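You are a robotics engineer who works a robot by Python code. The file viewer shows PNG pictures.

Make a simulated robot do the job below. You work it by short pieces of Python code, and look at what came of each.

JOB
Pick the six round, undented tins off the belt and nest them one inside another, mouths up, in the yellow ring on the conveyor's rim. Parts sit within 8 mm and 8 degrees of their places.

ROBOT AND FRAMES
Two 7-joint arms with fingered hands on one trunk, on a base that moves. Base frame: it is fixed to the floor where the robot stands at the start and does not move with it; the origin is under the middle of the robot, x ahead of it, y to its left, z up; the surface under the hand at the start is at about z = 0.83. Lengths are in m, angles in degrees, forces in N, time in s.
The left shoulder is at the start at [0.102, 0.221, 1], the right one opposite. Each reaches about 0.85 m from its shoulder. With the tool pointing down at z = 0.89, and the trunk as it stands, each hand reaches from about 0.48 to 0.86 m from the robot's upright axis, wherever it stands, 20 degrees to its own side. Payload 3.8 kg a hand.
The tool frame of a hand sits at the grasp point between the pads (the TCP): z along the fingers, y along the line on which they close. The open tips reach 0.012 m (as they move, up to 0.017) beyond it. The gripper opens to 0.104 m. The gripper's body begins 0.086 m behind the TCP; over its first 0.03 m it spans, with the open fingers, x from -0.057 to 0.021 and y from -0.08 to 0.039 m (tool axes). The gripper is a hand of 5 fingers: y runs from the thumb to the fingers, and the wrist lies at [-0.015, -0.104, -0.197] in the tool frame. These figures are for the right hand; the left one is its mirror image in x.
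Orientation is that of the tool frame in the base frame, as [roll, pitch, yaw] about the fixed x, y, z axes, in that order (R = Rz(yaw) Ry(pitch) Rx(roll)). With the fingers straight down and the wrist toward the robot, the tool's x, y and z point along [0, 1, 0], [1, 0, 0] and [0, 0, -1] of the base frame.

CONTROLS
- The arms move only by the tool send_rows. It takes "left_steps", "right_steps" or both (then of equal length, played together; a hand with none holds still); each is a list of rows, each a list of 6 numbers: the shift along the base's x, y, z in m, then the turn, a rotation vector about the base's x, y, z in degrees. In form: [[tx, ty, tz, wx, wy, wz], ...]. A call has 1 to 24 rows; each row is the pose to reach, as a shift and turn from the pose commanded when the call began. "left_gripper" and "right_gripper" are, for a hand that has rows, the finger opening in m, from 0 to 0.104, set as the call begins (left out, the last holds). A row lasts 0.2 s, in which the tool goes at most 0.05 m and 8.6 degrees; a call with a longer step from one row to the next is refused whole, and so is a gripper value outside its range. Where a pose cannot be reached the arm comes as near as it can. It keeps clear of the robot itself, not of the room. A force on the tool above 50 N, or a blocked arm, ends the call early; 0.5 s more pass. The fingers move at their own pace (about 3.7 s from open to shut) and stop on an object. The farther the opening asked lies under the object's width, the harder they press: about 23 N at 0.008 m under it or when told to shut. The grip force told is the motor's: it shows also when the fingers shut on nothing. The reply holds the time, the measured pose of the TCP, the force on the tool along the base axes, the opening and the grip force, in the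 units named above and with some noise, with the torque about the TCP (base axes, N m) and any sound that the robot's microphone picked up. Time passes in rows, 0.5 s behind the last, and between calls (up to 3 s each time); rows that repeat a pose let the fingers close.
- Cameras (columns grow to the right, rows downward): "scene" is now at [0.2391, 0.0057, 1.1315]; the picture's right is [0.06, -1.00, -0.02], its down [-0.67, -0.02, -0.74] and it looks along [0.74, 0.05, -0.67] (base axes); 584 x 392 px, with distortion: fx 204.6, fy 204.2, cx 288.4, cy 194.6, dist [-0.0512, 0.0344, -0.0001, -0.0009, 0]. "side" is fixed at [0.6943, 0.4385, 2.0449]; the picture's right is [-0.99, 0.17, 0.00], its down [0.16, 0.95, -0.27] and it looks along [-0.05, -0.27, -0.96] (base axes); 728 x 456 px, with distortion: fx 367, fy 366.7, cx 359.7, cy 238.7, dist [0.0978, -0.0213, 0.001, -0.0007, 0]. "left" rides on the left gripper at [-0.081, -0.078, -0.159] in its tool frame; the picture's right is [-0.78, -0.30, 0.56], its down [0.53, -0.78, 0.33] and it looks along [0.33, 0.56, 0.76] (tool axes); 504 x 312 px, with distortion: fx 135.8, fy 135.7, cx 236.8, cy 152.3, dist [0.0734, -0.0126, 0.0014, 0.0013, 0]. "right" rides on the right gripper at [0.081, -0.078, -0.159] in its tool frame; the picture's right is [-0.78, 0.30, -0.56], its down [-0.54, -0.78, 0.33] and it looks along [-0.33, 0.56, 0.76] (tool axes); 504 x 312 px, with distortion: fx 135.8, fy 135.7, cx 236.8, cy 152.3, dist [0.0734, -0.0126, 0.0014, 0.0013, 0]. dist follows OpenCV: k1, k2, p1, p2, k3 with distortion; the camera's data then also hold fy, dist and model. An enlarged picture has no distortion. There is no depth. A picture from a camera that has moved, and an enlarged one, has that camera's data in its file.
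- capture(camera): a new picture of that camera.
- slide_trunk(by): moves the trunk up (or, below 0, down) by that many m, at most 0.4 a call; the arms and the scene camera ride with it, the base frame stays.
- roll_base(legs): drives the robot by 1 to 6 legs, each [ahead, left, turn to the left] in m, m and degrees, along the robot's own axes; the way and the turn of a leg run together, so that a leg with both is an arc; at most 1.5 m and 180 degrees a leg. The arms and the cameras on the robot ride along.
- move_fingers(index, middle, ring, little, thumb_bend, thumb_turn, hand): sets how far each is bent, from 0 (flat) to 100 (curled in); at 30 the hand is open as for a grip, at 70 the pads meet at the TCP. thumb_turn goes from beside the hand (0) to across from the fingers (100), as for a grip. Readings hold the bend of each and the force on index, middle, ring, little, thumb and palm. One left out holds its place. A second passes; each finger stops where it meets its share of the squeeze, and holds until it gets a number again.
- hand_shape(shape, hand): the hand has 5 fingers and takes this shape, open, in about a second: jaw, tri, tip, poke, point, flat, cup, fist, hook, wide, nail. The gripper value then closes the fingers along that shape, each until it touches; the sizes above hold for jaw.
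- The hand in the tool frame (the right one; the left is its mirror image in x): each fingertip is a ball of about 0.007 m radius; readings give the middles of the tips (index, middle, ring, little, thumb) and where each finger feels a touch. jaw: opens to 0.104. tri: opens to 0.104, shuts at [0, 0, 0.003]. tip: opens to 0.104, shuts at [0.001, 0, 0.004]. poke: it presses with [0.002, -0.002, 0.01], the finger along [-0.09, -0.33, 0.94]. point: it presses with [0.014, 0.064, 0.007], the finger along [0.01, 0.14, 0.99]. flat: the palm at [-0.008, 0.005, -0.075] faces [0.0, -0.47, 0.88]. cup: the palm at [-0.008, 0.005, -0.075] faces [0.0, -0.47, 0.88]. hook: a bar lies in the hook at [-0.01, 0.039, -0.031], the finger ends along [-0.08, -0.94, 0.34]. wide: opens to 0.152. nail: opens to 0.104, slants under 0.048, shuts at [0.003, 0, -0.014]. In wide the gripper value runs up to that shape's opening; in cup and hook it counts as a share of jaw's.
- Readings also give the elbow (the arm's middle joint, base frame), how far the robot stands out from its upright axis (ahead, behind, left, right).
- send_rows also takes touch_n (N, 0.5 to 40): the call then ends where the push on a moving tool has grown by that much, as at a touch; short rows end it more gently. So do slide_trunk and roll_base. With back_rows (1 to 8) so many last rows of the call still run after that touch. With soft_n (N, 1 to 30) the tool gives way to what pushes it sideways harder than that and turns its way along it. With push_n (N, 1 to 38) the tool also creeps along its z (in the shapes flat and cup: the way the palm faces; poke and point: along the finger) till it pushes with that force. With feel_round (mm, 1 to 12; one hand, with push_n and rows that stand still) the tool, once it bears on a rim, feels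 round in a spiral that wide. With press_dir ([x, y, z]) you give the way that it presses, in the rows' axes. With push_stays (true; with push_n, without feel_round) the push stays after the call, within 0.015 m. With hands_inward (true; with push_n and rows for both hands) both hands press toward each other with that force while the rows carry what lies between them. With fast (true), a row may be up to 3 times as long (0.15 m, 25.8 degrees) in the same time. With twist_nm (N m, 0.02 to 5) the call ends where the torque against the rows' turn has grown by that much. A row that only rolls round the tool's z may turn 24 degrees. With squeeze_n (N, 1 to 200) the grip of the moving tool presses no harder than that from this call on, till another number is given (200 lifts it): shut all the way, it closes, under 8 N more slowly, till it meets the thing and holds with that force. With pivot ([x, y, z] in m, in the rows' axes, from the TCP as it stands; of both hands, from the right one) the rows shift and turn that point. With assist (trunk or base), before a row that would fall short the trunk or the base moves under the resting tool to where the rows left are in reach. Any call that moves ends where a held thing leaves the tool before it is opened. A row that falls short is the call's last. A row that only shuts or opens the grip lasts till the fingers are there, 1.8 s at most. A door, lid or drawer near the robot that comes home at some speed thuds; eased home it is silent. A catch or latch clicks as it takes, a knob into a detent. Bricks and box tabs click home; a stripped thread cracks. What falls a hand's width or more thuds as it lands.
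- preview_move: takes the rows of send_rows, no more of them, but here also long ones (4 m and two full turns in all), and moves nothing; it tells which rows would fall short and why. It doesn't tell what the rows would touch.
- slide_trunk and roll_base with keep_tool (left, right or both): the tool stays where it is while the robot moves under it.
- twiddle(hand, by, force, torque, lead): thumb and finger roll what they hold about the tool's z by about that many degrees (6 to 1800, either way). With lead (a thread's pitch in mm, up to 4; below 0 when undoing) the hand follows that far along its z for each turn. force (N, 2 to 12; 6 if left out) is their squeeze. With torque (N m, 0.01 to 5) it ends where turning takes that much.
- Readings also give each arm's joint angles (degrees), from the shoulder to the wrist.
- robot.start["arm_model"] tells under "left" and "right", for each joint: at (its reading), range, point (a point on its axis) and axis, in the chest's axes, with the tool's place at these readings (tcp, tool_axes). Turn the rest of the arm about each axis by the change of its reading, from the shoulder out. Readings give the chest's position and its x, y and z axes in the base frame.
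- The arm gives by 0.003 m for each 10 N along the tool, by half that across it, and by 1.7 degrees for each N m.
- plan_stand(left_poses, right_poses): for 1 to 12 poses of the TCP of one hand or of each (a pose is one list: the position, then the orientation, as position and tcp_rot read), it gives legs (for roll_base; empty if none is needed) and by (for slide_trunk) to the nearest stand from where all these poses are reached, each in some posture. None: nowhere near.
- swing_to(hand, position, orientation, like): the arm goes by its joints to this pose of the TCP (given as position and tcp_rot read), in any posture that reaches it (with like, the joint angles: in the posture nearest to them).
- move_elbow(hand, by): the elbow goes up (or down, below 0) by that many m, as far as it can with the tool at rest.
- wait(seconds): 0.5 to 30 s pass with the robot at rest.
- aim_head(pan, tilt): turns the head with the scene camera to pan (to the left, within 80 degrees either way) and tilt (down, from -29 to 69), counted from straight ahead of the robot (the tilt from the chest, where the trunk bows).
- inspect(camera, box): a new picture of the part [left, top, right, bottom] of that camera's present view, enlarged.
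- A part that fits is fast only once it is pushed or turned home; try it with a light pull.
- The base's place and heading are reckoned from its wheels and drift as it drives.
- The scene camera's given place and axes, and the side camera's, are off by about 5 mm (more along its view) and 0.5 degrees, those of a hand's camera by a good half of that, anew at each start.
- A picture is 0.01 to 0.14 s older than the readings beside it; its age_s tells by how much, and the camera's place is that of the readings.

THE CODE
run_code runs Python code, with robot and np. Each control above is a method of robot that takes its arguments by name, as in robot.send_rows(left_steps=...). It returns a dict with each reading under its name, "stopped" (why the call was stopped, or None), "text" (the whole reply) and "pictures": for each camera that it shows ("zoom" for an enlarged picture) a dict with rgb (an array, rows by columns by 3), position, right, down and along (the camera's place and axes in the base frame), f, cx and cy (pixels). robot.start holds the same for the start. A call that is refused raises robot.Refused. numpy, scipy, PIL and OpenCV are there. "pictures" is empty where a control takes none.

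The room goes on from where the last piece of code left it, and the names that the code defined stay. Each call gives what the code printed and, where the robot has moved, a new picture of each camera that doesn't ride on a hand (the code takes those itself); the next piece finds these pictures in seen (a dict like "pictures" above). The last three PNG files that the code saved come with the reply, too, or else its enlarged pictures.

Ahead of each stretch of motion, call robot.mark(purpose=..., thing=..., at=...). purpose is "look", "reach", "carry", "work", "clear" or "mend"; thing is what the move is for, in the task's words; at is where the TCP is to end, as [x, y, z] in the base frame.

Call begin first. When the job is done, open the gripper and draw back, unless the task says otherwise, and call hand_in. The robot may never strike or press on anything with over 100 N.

Request:
begin()

```text
The code runs in /workdir/runs/start0.
time: 0.0
left_position: [0.5172, 0.2159, 1.1735]
left_tcp_rot: [-179.9, 0.0, 90.0]
left_wrist_force: [-0.3, -0.6, -0.5]
left_torque: [0.01, -0.03, -0.02]
left_grip_width: 0.1037
left_gripper_force: 0.1
left_shape: jaw
left_bend: [30.0, 30.0, 30.0, 30.0, 30.0, 97.0]
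left_finger forces: [0.0, 0.1, 0.0, 0.0, 0.1, 0.1]
left_fingertips: [[-0.0062, 0.0582, 0.0036], [0.0116, 0.0594, 0.0041], [0.0276, 0.0604, 0.001], [0.0435, 0.0571, -0.0186], [0.0005, -0.059, 0.0025]]
left_joint angles: [135.7, 44.0, -57.3, 89.3, 81.4, -115.2, 41.2]
left_elbow: [0.2987, 0.4085, 1.1154]
right_position: [0.5355, -0.2636, 1.2173]
right_tcp_rot: [-180.0, -0.1, 90.1]
right_wrist_force: [0.2, -0.1, 0.7]
right_torque: [-0.02, -0.02, -0.01]
right_grip_width: 0.1038
right_gripper_force: 0.1
right_shape: jaw
right_bend: [30.0, 30.0, 30.0, 30.0, 30.0, 97.0]
right_finger forces: [0.0, 0.1, 0.0, 0.1, 0.0, 0.0]
right_fingertips: [[0.0069, 0.0582, 0.0022], [-0.0107, 0.0589, 0.004], [-0.0275, 0.0593, 0.0006], [-0.0425, 0.0575, -0.0195], [-0.0005, -0.0585, 0.0018]]
right_joint angles: [142.4, 41.7, -60.4, 73.6, -101.1, 115.1, -151.4]
right_elbow: [0.2913, -0.3965, 1.1415]
trunk travel left (down, up): [-0.099, 0.358]
robot x, y, heading: [0.0005, 0.002, -0.2]
stands out: [0.612, 0.316, 0.485, 0.472]
chest position: [0.0652, 0.0007, 1.0131]
chest axes: [[0.9451, 0.0, -0.3267], [0.0, 1.0, 0.0], [0.3267, 0.0, 0.9451]]
head pan, tilt: [3.4, 23.0]
at 0 s; pictures: scene, side
```

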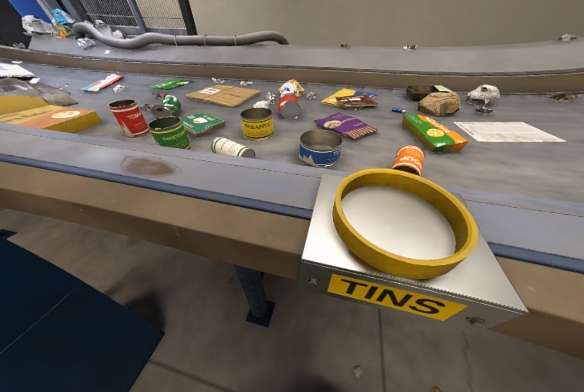

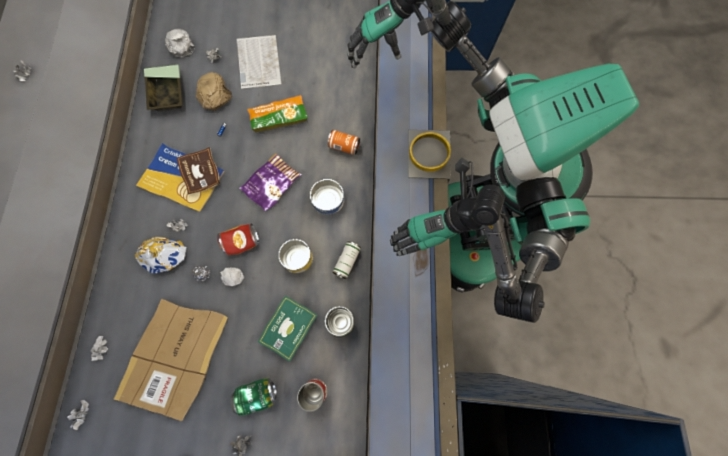

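```python
import pprint
print(robot.start.keys())
for k,v in robot.start.items():
    if k not in('pictures','text'): print(k,v)
for c,p in robot.start['pictures'].items():
    print(c,{k:v for k,v in p.items() if k!='rgb'})
from PIL import Image
def zoom(cam,box,name):
    r=robot.inspect(camera=cam,box=box)
    p=r['pictures']['zoom']
    Image.fromarray(p['rgb']).save(name+'.png')
    return p
z1=zoom('side',[200,110,400,290],'z1')
z2=zoom('side',[200,270,400,450],'z2')
z3=zoom('scene',[90,60,290,190],'z3')
print({k:v for k,v in z1.items() if k!='rgb'}, z1['rgb'].shape)
```

```text
dict_keys(['stopped', 'text', 'time', 'left_position', 'left_tcp_rot', 'left_wrist_force', 'left_torque', 'left_grip_width', 'left_gripper_force', 'left_shape', 'left_bend', 'left_finger forces', 'left_fingertips', 'left_joint angles', 'left_elbow', 'right_position', 'right_tcp_rot', 'right_wrist_force', 'right_torque', 'right_grip_width', 'right_gripper_force', 'right_shape', 'right_bend', 'right_finger forces', 'right_fingertips', 'right_joint angles', 'right_elbow', 'trunk travel left (down, up)', 'robot x, y, heading', 'stands out', 'chest position', 'chest axes', 'head pan, tilt', 'pictures', 'arm_model'])
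stopped None
time 0.0
left_position [0.5172, 0.2159, 1.1735]
left_tcp_rot [-179.9, 0.0, 90.0]
left_wrist_force [-0.3, -0.6, -0.5]
left_torque [0.01, -0.03, -0.02]
left_grip_width 0.1037
left_gripper_force 0.1
left_shape jaw
left_bend [30.0, 30.0, 30.0, 30.0, 30.0, 97.0]
left_finger forces [0.0, 0.1, 0.0, 0.0, 0.1, 0.1]
left_fingertips [[-0.0062, 0.0582, 0.0036], [0.0116, 0.0594, 0.0041], [0.0276, 0.0604, 0.001], [0.0435, 0.0571, -0.0186], [0.0005, -0.059, 0.0025]]
left_joint angles [135.7, 44.0, -57.3, 89.3, 81.4, -115.2, 41.2]
left_elbow [0.2987, 0.4085, 1.1154]
right_position [0.5355, -0.2636, 1.2173]
right_tcp_rot [-180.0, -0.1, 90.1]
right_wrist_force [0.2, -0.1, 0.7]
right_torque [-0.02, -0.02, -0.01]
right_grip_width 0.1038
right_gripper_force 0.1
right_shape jaw
right_bend [30.0, 30.0, 30.0, 30.0, 30.0, 97.0]
right_finger forces [0.0, 0.1, 0.0, 0.1, 0.0, 0.0]
right_fingertips [[0.0069, 0.0582, 0.0022], [-0.0107, 0.0589, 0.004], [-0.0275, 0.0593, 0.0006], [-0.0425, 0.0575, -0.0195], [-0.0005, -0.0585, 0.0018]]
right_joint angles [142.4, 41.7, -60.4, 73.6, -101.1, 115.1, -151.4]
right_elbow [0.2913, -0.3965, 1.1415]
trunk travel left (down, up) [-0.099, 0.358]
robot x, y, heading [0.0005, 0.002, -0.2]
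stands out [0.612, 0.316, 0.485, 0.472]
chest position [0.0652, 0.0007, 1.0131]
chest axes [[0.9451, 0.0, -0.3267], [0.0, 1.0, 0.0], [0.3267, 0.0, 0.9451]]
head pan, tilt [3.4, 23.0]
arm_model {'left': {'at': [135.67, 43.99, -57.25, 89.27, 81.42, -115.17, 41.2], 'range': [[-66.0, 170.0], [-23.0, 147.0], [-147.0, 147.0], [2.0, 144.0], [-164.0, 164.0], [-115.0, 115.0], [-172.0, 172.0]], 'point': [[0.0396, 0.1521, 0.0002], [0.0396, 0.2211, 0.0002], [0.0836, 0.282, 0.0453], [0.1869, 0.406, 0.174], [0.2047, 0.3642, 0.2732], [0.2108, 0.2313, 0.4521], [0.2564, 0.2313, 0.4214]], 'axis': [[0.0, -1.0, 0.0], [-0.7156, 0.0, 0.6986], [-0.5025, -0.6946, -0.5148], [0.8643, -0.3892, -0.3186], [-0.0274, 0.5961, -0.8024], [-0.3677, -0.7525, -0.5464], [-0.8296, 0.0, 0.5583]], 'slides': [False, False, False, False, False, False, False], 'tcp': [0.3739, 0.2163, 0.2998], 'tool_axes': [[-0.0001, 1.0, -0.0001], [0.9452, 0.0001, 0.3266], [0.3266, -0.0001, -0.9452]]}, 'right': {'at': [142.42, 41.73, -60.4, 73.59, -101.11, 115.13, -151.35], 'range': [[-66.0, 170.0], [-23.0, 147.0], [-147.0, 147.0], [2.0, 144.0], [-164.0, 164.0], [-115.0, 115.0], [-172.0, 172.0]], 'point': [[0.0396, -0.1521, 0.0002], [0.0396, -0.2211, 0.0002], [0.0794, -0.2794, 0.052], [0.1713, -0.3963, 0.1954], [0.1941, -0.375, 0.2999], [0.2144, -0.2781, 0.4997], [0.2601, -0.2781, 0.469]], 'axis': [[0.0, -1.0, 0.0], [0.7928, 0.0, -0.6095], [0.4549, -0.6656, 0.5917], [-0.8897, -0.3686, 0.2694], [0.0913, 0.4345, 0.896], [-0.2675, 0.8774, -0.3982], [0.8297, -0.0004, -0.5583]], 'slides': [False, False, False, False, False, False, False], 'tcp': [0.3776, -0.2632, 0.3474], 'tool_axes': [[0.0001, 1.0, -0.0005], [0.9452, 0.0001, 0.3266], [0.3266, -0.0006, -0.9452]]}}
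scene {'position': array([0.2391, 0.0057, 1.1315]), 'right': array([ 0.0561, -0.9982, -0.0194]), 'down': array([-0.6695, -0.0232, -0.7424]), 'along': array([ 0.7407,  0.0546, -0.6696]), 'f': 204.6, 'cx': 288.4, 'cy': 194.6, 'fy': 204.2, 'dist': array([-0.0512,  0.0344, -0.0001, -0.0009,  0.    ]), 'model': 'radial', 'age_s': 0.021}
right {'position': array([ 0.458 , -0.1811,  1.3763]), 'right': array([ 0.2983, -0.7747,  0.5575]), 'down': array([-0.7757, -0.5371, -0.3312]), 'along': array([ 0.5561, -0.3337, -0.7613]), 'f': 135.8, 'cx': 236.8, 'cy': 152.3, 'fy': 135.7, 'dist': array([ 0.0734, -0.0126,  0.0014,  0.0013,  0.    ]), 'model': 'radial', 'age_s': 0.022}
left {'position': array([0.4383, 0.135 , 1.3334]), 'right': array([-0.2966, -0.7769, -0.5554]), 'down': array([-0.777 ,  0.5344, -0.3327]), 'along': array([ 0.5553,  0.3329, -0.7621]), 'f': 135.8, 'cx': 236.8, 'cy': 152.3, 'fy': 135.7, 'dist': array([ 0.0734, -0.0126,  0.0014,  0.0013,  0.    ]), 'model': 'radial', 'age_s': 0.048}
side {'position': array([0.6943, 0.4385, 2.0449]), 'right': array([-0.9858,  0.1681,  0.    ]), 'down': array([ 0.1619,  0.9493, -0.2695]), 'along': array([-0.0453, -0.2657, -0.963 ]), 'f': 367.0, 'cx': 359.7, 'cy': 238.7, 'fy': 366.7, 'dist': array([ 0.0978, -0.0213,  0.001 , -0.0007,  0.    ]), 'model': 'radial', 'age_s': 0.047}
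{'position': array([0.6943, 0.4385, 2.0449]), 'right': array([-0.9858,  0.1681,  0.    ]), 'down': array([ 0.1619,  0.9493, -0.2695]), 'along': array([-0.0453, -0.2657, -0.963 ]), 'f': 932.1, 'cx': 511.9, 'cy': 323.4, 'age_s': 0.047} (453, 728, 3)
at 0 s; pictures: z1.png, z2.png, z3.png
```

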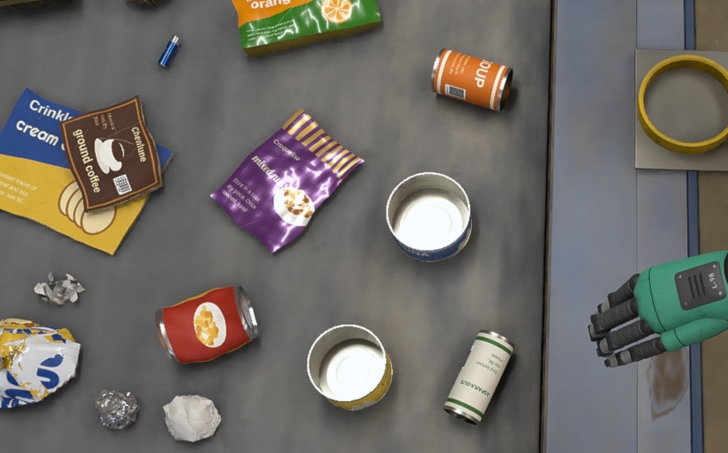

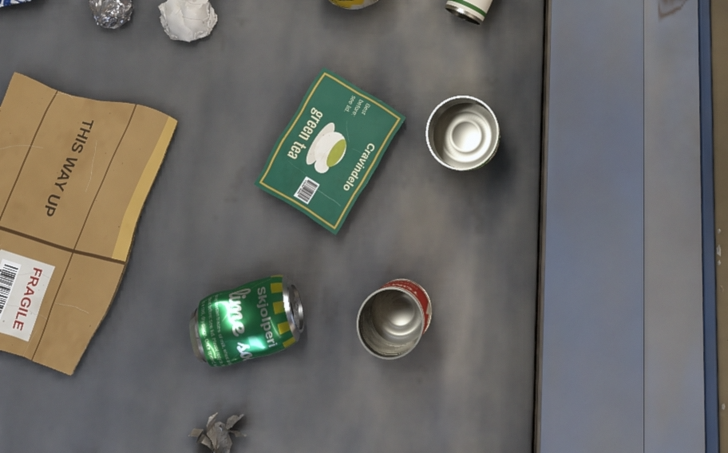

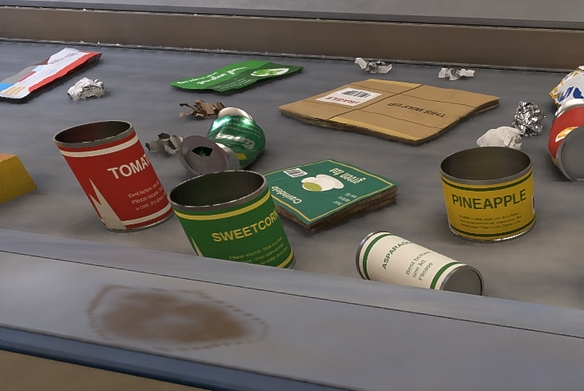

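```python
z4=zoom('scene',[270,70,440,190],'z4')
z5=zoom('scene',[370,130,450,190],'z5')
z6=zoom('scene',[195,115,275,175],'z6')
```

```text
at 0 s; pictures: z4.png, z5.png, z6.png
```

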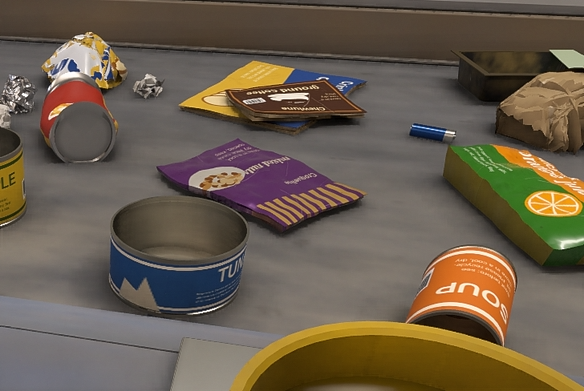

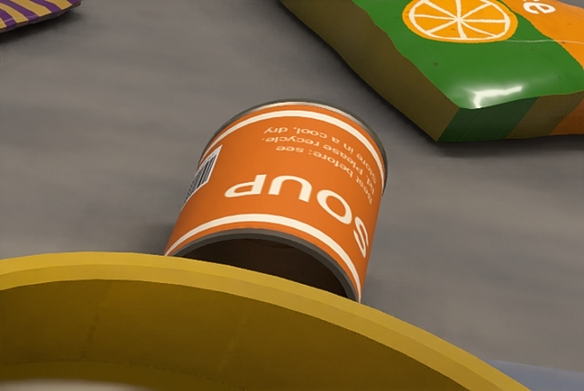

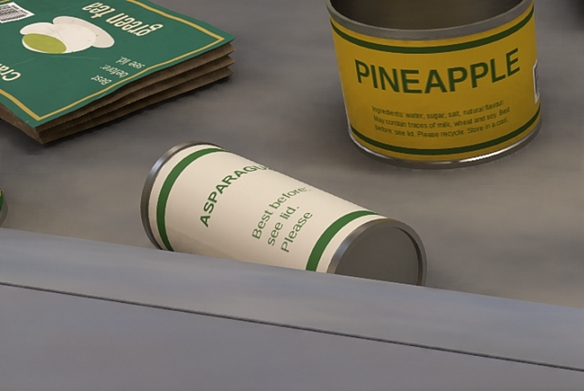

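```python
for c in ['left','right']:
    p=robot.capture(camera=c)['pictures'][c]
    Image.fromarray(p['rgb']).resize((1008,624),Image.LANCZOS).save(c+'.png')
z7=zoom('side',[300,115,460,215],'z7')
```

```text
at 0 s; pictures: left.png, right.png, z7.png
```

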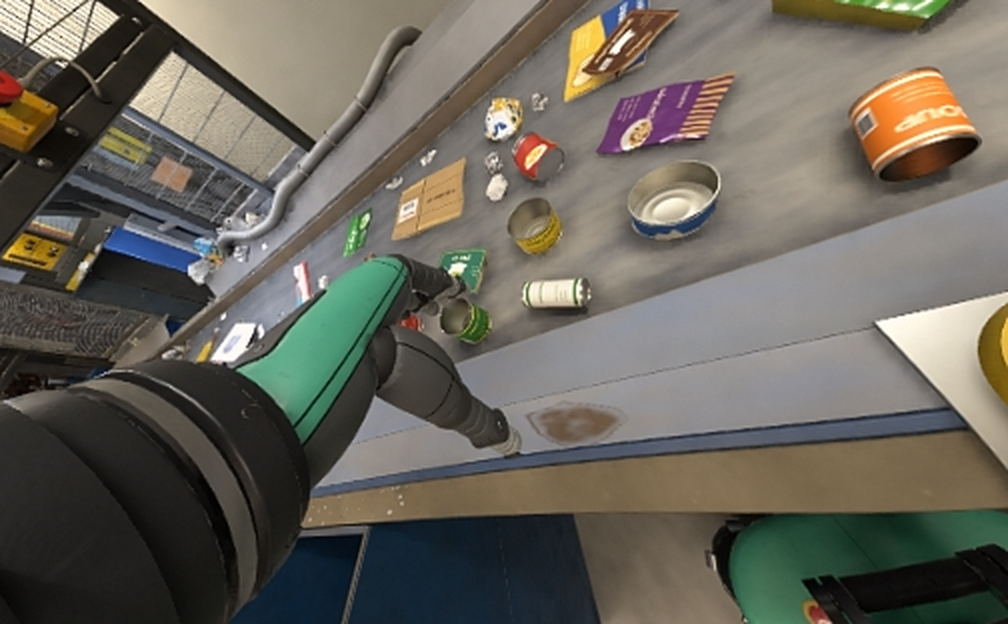

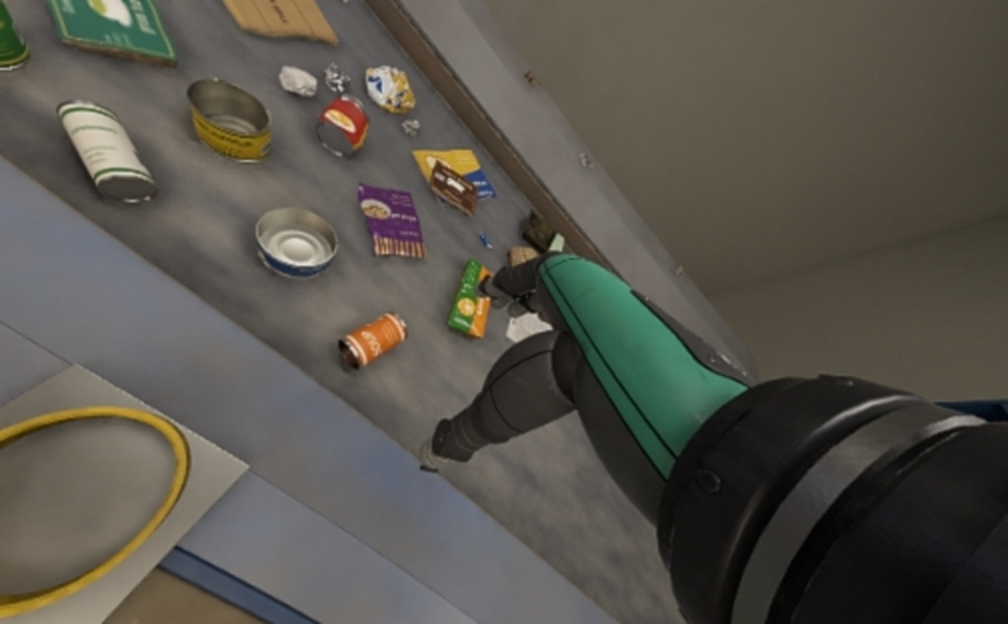

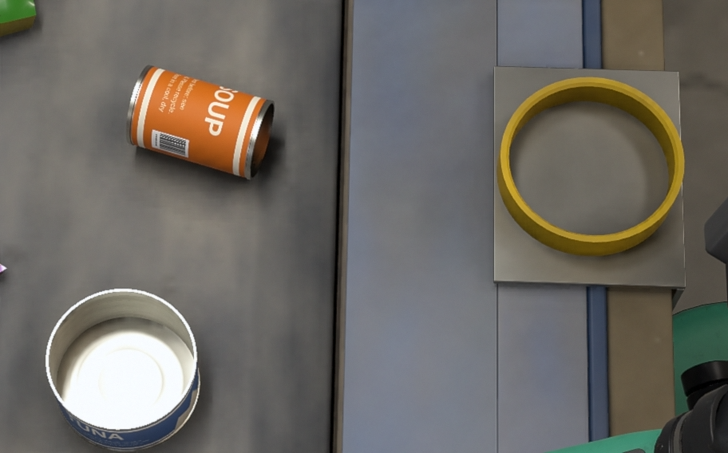

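```python
import cv2
from scipy.spatial.transform import Rotation as Rot
from scipy.optimize import least_squares
def camR(p): 
    M=np.array([p['right'],p['down'],p['along']],float)
    u,s,vt=np.linalg.svd(M); return u@vt
def K(p): return np.array([[p['f'],0,p['cx']],[0,p.get('fy',p['f']),p['cy']],[0,0,1.]])
def ray(p,uv):
    uv=np.array(uv,float).reshape(-1,1,2)
    n=cv2.undistortPoints(uv,K(p),np.array(p.get('dist',np.zeros(5)),float)).reshape(-1,2)
    d=np.c_[n,np.ones(len(n))]@camR(p)
    d/=np.linalg.norm(d,axis=1)[:,None]
    return d[0] if len(d)==1 else d
def proj(p,X):
    X=np.array(X,float).reshape(-1,3)
    Xc=(X-p['position'])@camR(p).T
    uv,_=cv2.projectPoints(Xc,np.zeros(3),np.zeros(3),K(p),np.array(p.get('dist',np.zeros(5)),float))
    return uv.reshape(-1,2)
def onz(p,uv,z):
    d=ray(p,uv); o=np.array(p['position'])
    return o+d*((z-o[2])/d[...,2])[...,None]
def tri(obs):
    A=np.zeros((3,3));b=np.zeros(3)
    for p,uv in obs:
        d=ray(p,uv);M=np.eye(3)-np.outer(d,d);A+=M;b+=M@p['position']
    X=np.linalg.solve(A,b)
    return X,[np.linalg.norm(np.cross(X-p['position'],ray(p,uv))) for p,uv in obs]
P0=robot.start['pictures']
np.set_printoptions(precision=4,suppress=True,linewidth=160)
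rough={}
for n,(a,b) in dict(tuna=((321,139),(326,194)),pine=((256,114),(295,255)),corn=((165,123),(339,321)),tom=((122,104),(310,397)),soup=((409,160),(344,142)),asp=((233,148),(346,259)),ring=((404,212),(430,151))).items():
    rough[n],e=tri([(P0['scene'],a),(P0['side'],b)]);print(n,rough[n],e)
Z={}
for n,X in rough.items():
    for c in ['scene','side','left','right']:
        p=P0[c];X2=X-[0,0,0.02 if n not in('soup','asp') else 0]
        uv=proj(p,X2)[0];H,W=p['rgb'].shape[:2]
        rr=0.065 if n!='ring' else 0.085
        pts=proj(p,X2+rr*np.array([[1,0,0],[-1,0,0],[0,1,0],[0,-1,0],[0,0,.8],[0,0,-.8]]))
        h=max(np.abs(pts-uv)[:,1].max(),np.abs(pts-uv)[:,0].max()*H/W,H/12);w=h*W/H
        box=[max(0,int(uv[0]-w)),max(0,int(uv[1]-h)),min(W,int(uv[0]+w)),min(H,int(uv[1]+h))]
        if 0<uv[0]<W and 0<uv[1]<H:
            try: Z[n,c]=robot.inspect(camera=c,box=box)['pictures']['zoom']
            except Exception as e: print(n,c,e)
def sheet(ims,name,cols=2):
    H=max(i.shape[0] for i in ims);W=max(i.shape[1] for i in ims)
    rows=(len(ims)+cols-1)//cols
    S=np.zeros((H*rows,W*cols,3),np.uint8)
    for k,i in enumerate(ims): S[(k//cols)*H:(k//cols)*H+i.shape[0],(k%cols)*W:(k%cols)*W+i.shape[1]]=i
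    Image.fromarray(S).save(name+'.png');print(name,H,W)
for n in ['tuna','pine','corn']:
    sheet([Z[n,c]['rgb'] for c in ['scene','side','left','right'] if (n,c) in Z],n)
```

```text
tuna [ 0.7253 -0.0498  0.8887] [np.float64(0.00430199073638728), np.float64(0.004301990736387248)]
pine [0.8523 0.1424 0.9036] [np.float64(0.00030826471984506825), np.float64(0.00030826471984502006)]
corn [0.7455 0.3682 0.9204] [np.float64(0.0009343885742126336), np.float64(0.000934388574212595)]
tom [0.8535 0.5553 0.9349] [np.float64(0.0006356466161841898), np.float64(0.0006356466161840496)]
soup [ 0.6352 -0.2366  0.8859] [np.float64(0.0021369718809163963), np.float64(0.002136971880916465)]
asp [0.6945 0.1768 0.8759] [np.float64(0.0006722463053362652), np.float64(0.0006722463053363064)]
ring [ 0.3768 -0.0973  0.9891] [np.float64(0.002967999342122649), np.float64(0.0029679993421229253)]
tuna 453 728
pine 453 728
corn 453 728
at 0 s; pictures: tuna.png, pine.png, corn.png
```

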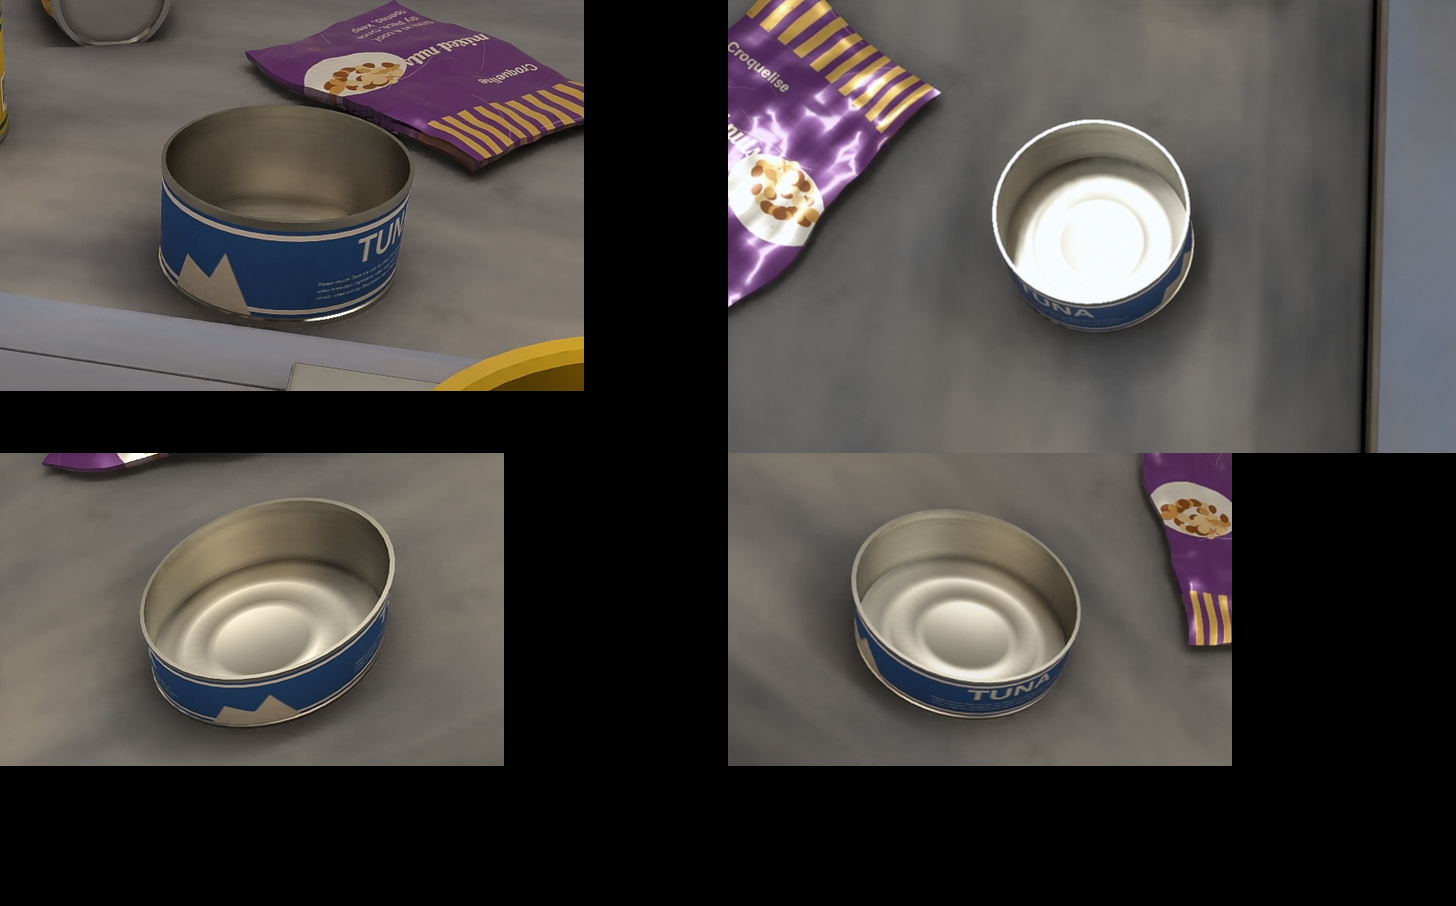

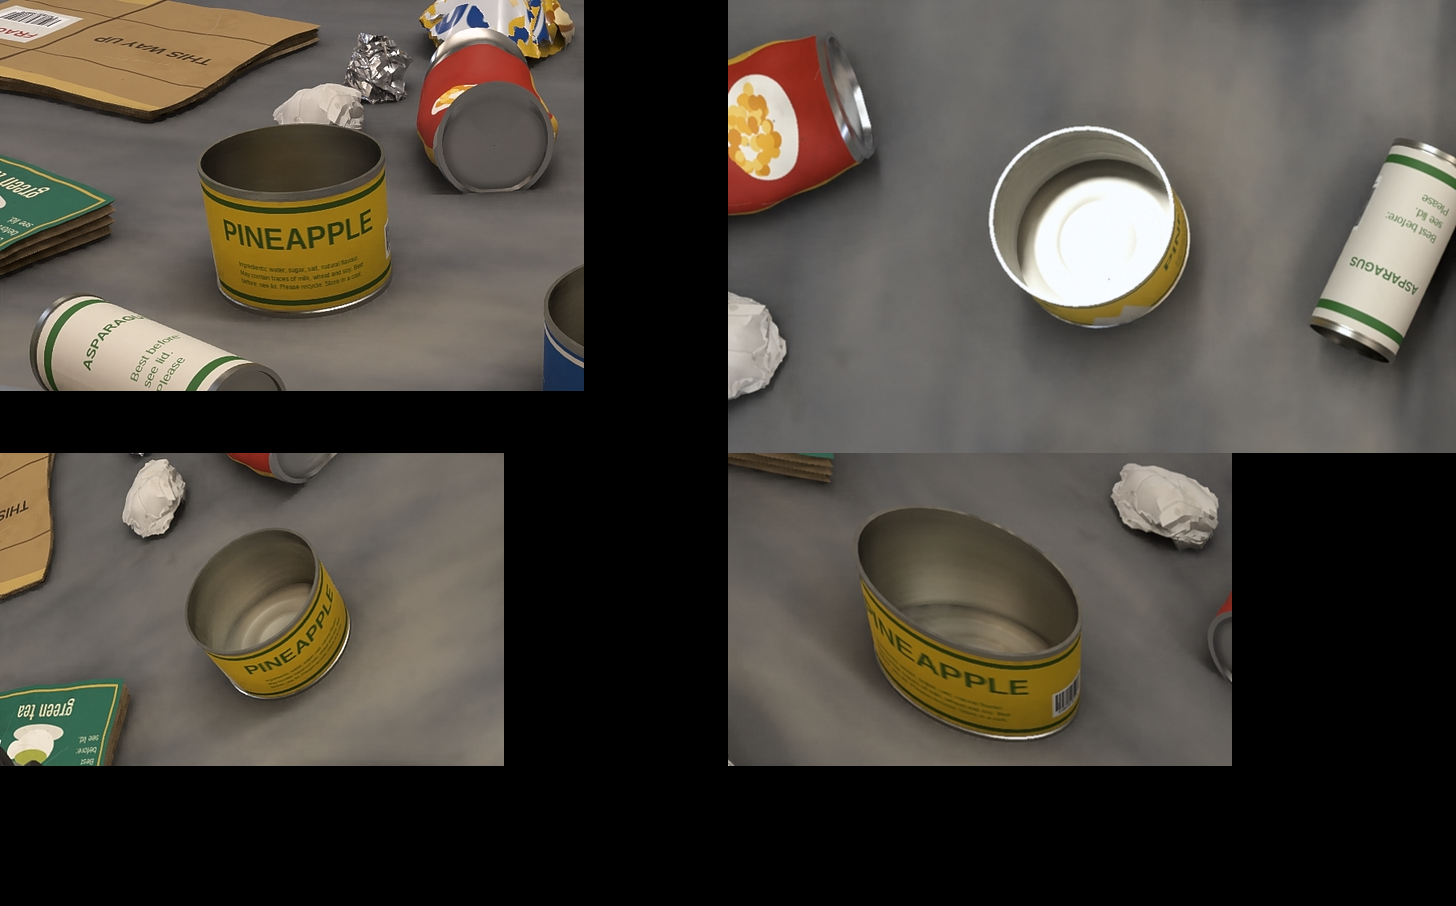

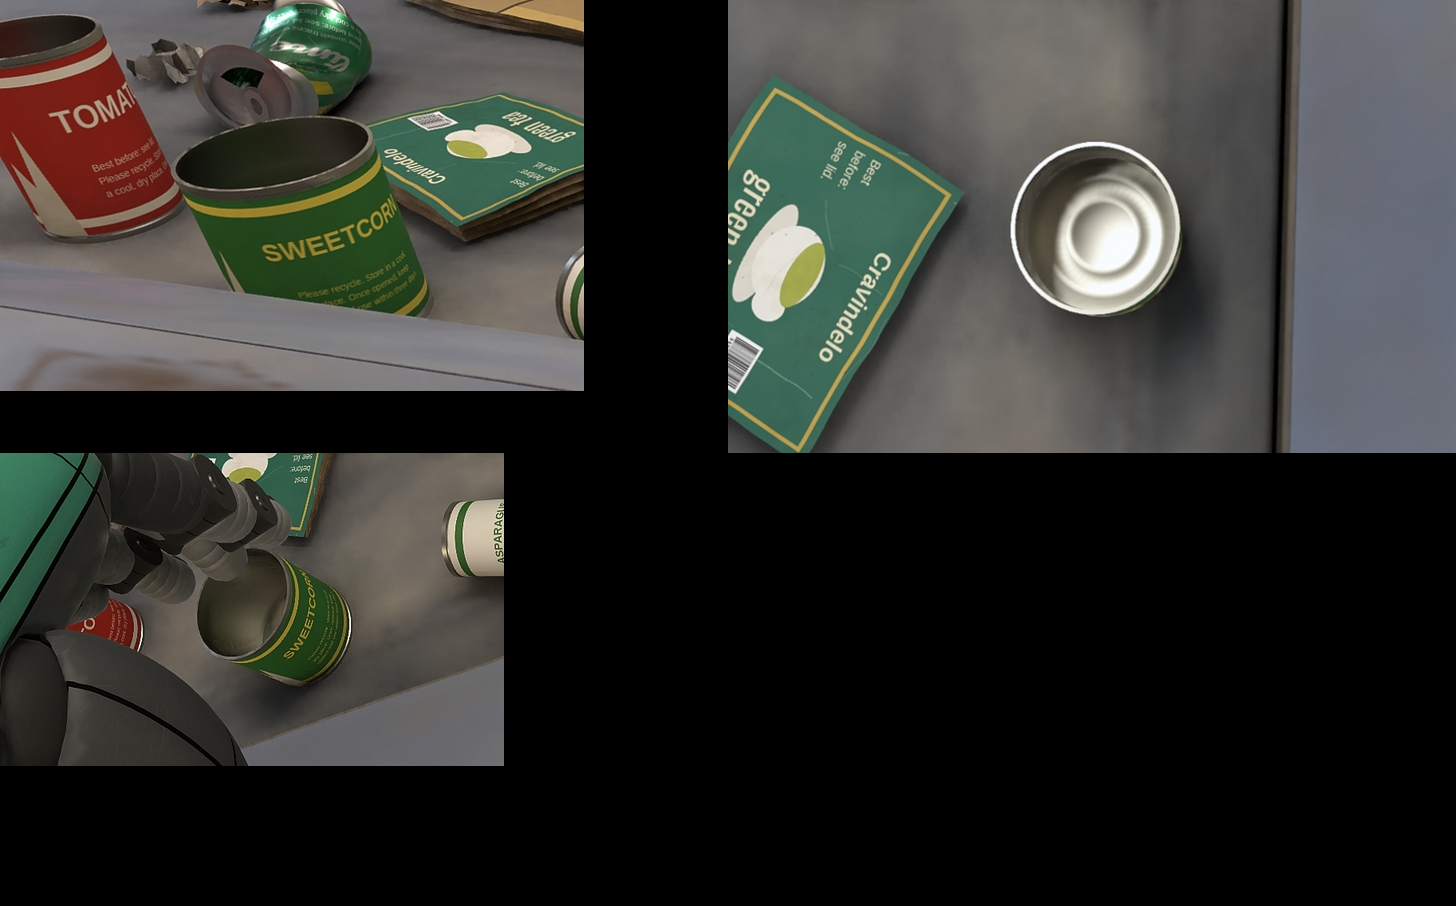

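```python
for n in ['tom','soup','asp']:
    sheet([Z[n,c]['rgb'] for c in ['scene','side','left','right'] if (n,c) in Z],n)
```

```text
tom 453 728
soup 453 728
asp 453 728
at 0 s; pictures: tom.png, soup.png, asp.png
```

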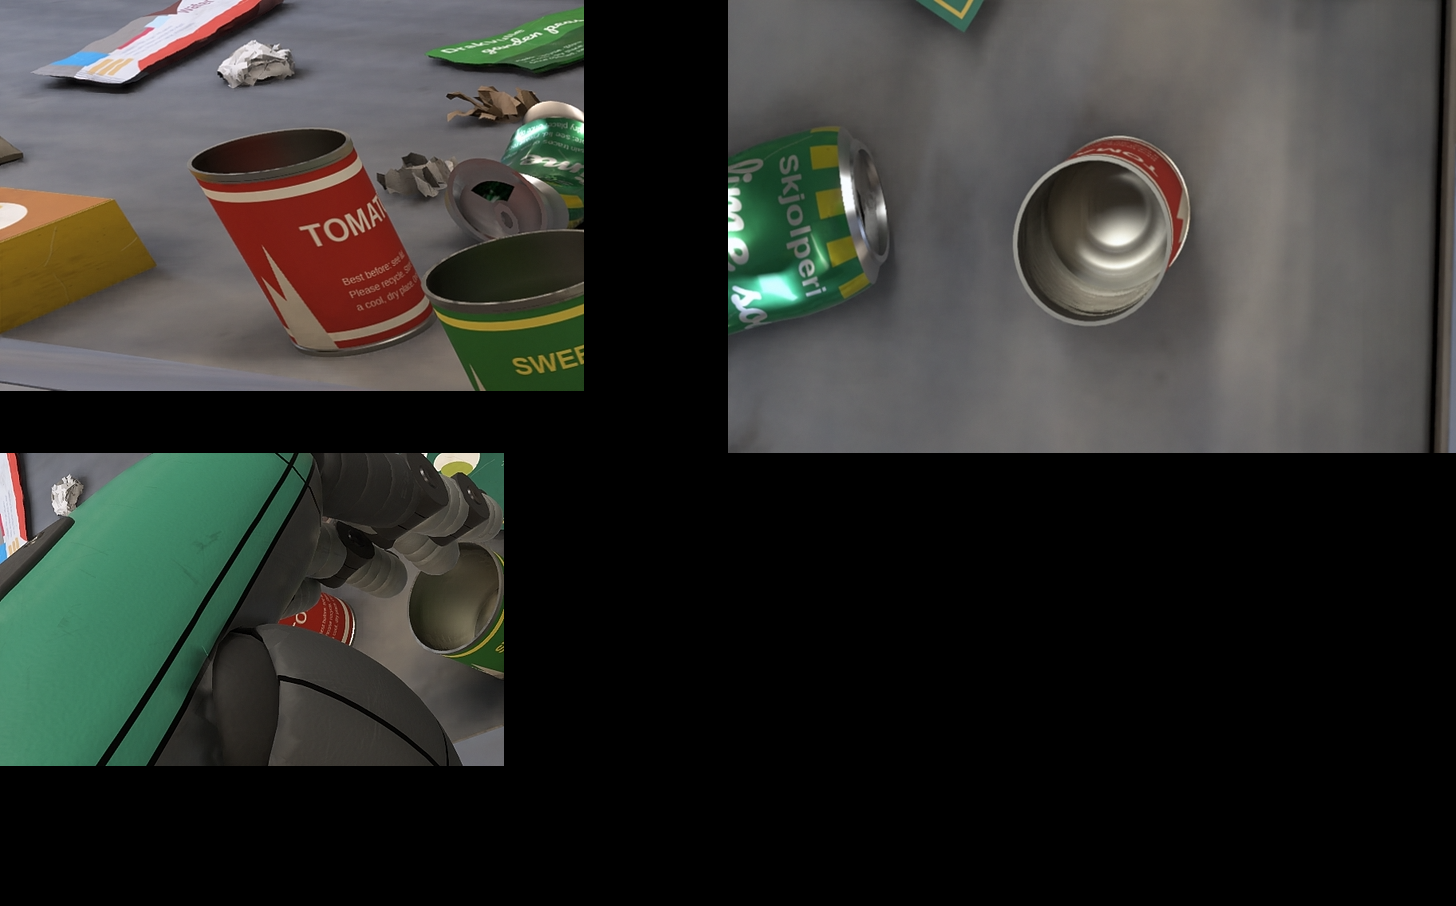

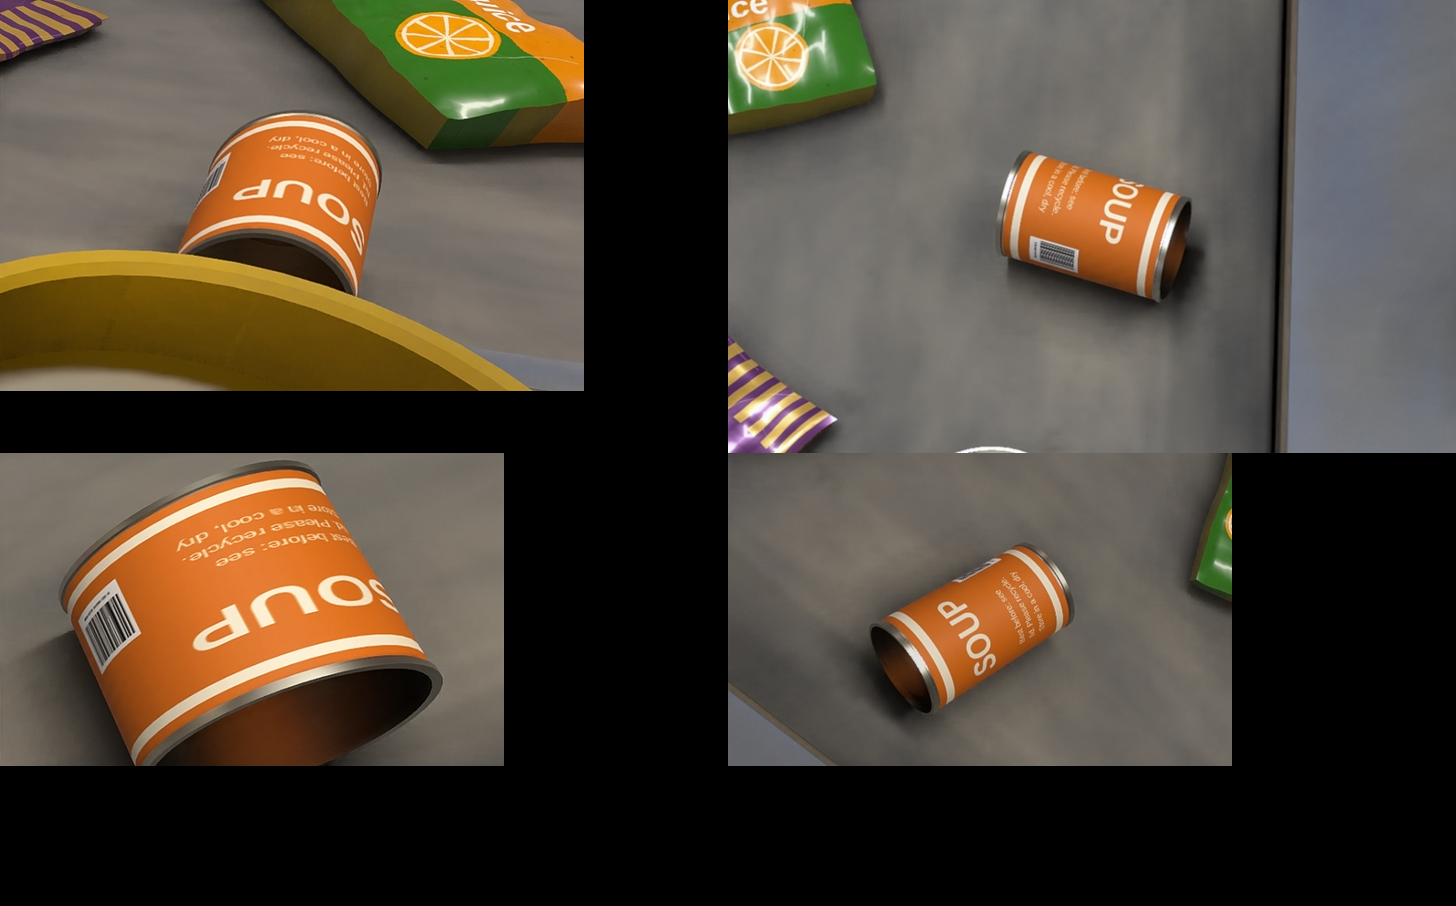

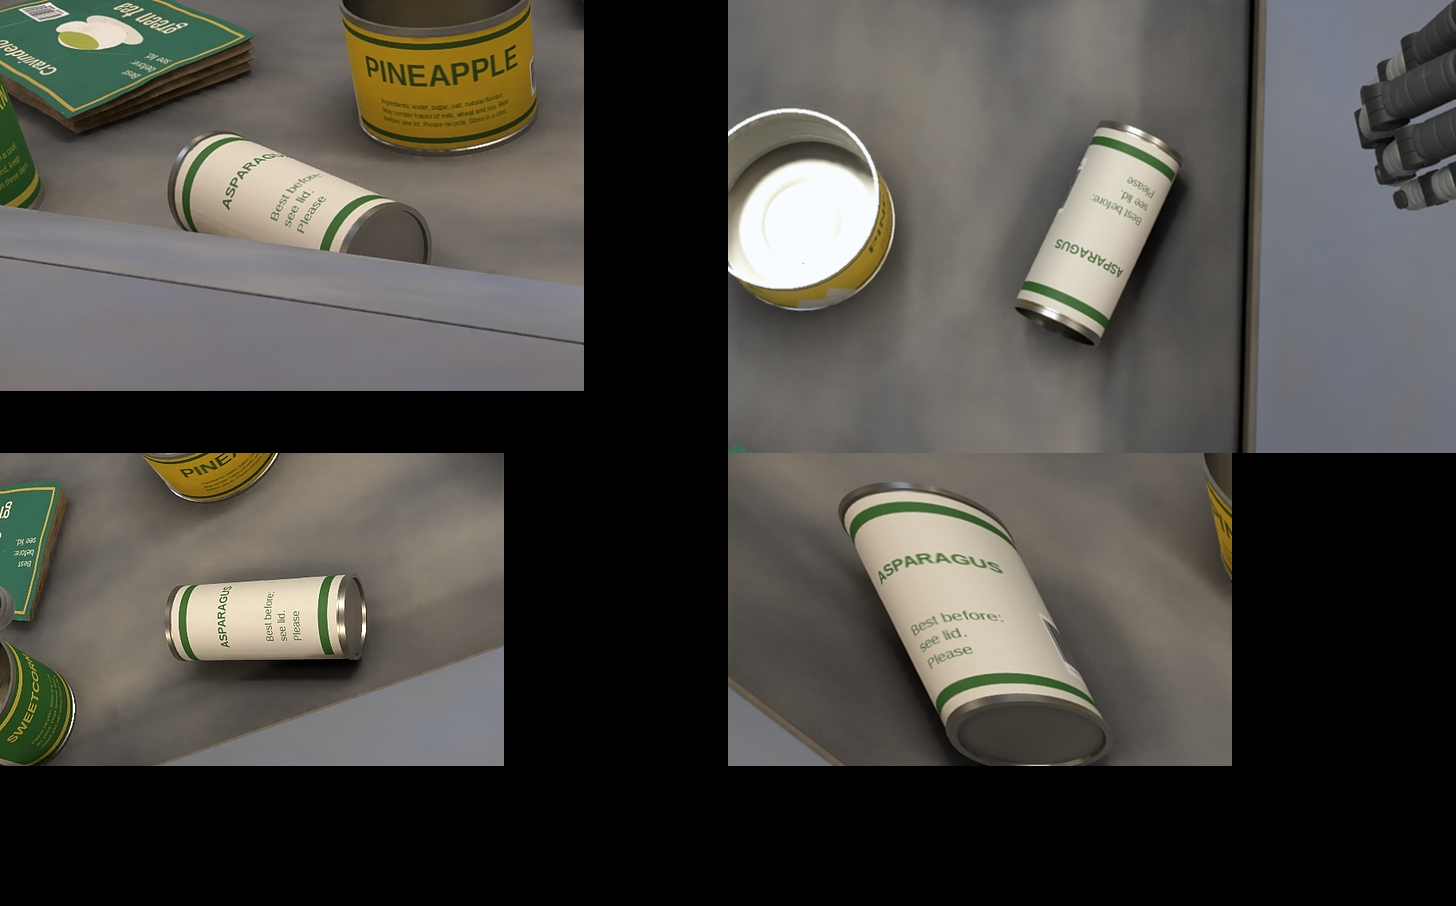

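```python
print(list(Z.keys()))
sheet([Z['ring',c]['rgb'] for c in ['scene','side','left','right'] if ('ring',c) in Z],'ring')
```

```text
[('tuna', 'scene'), ('tuna', 'side'), ('tuna', 'left'), ('tuna', 'right'), ('pine', 'scene'), ('pine', 'side'), ('pine', 'left'), ('pine', 'right'), ('corn', 'scene'), ('corn', 'side'), ('corn', 'left'), ('tom', 'scene'), ('tom', 'side'), ('tom', 'left'), ('soup', 'scene'), ('soup', 'side'), ('soup', 'left'), ('soup', 'right'), ('asp', 'scene'), ('asp', 'side'), ('asp', 'left'), ('asp', 'right'), ('ring', 'scene'), ('ring', 'side'), ('ring', 'right')]
ring 453 728
at 0 s; pictures: ring.png
```

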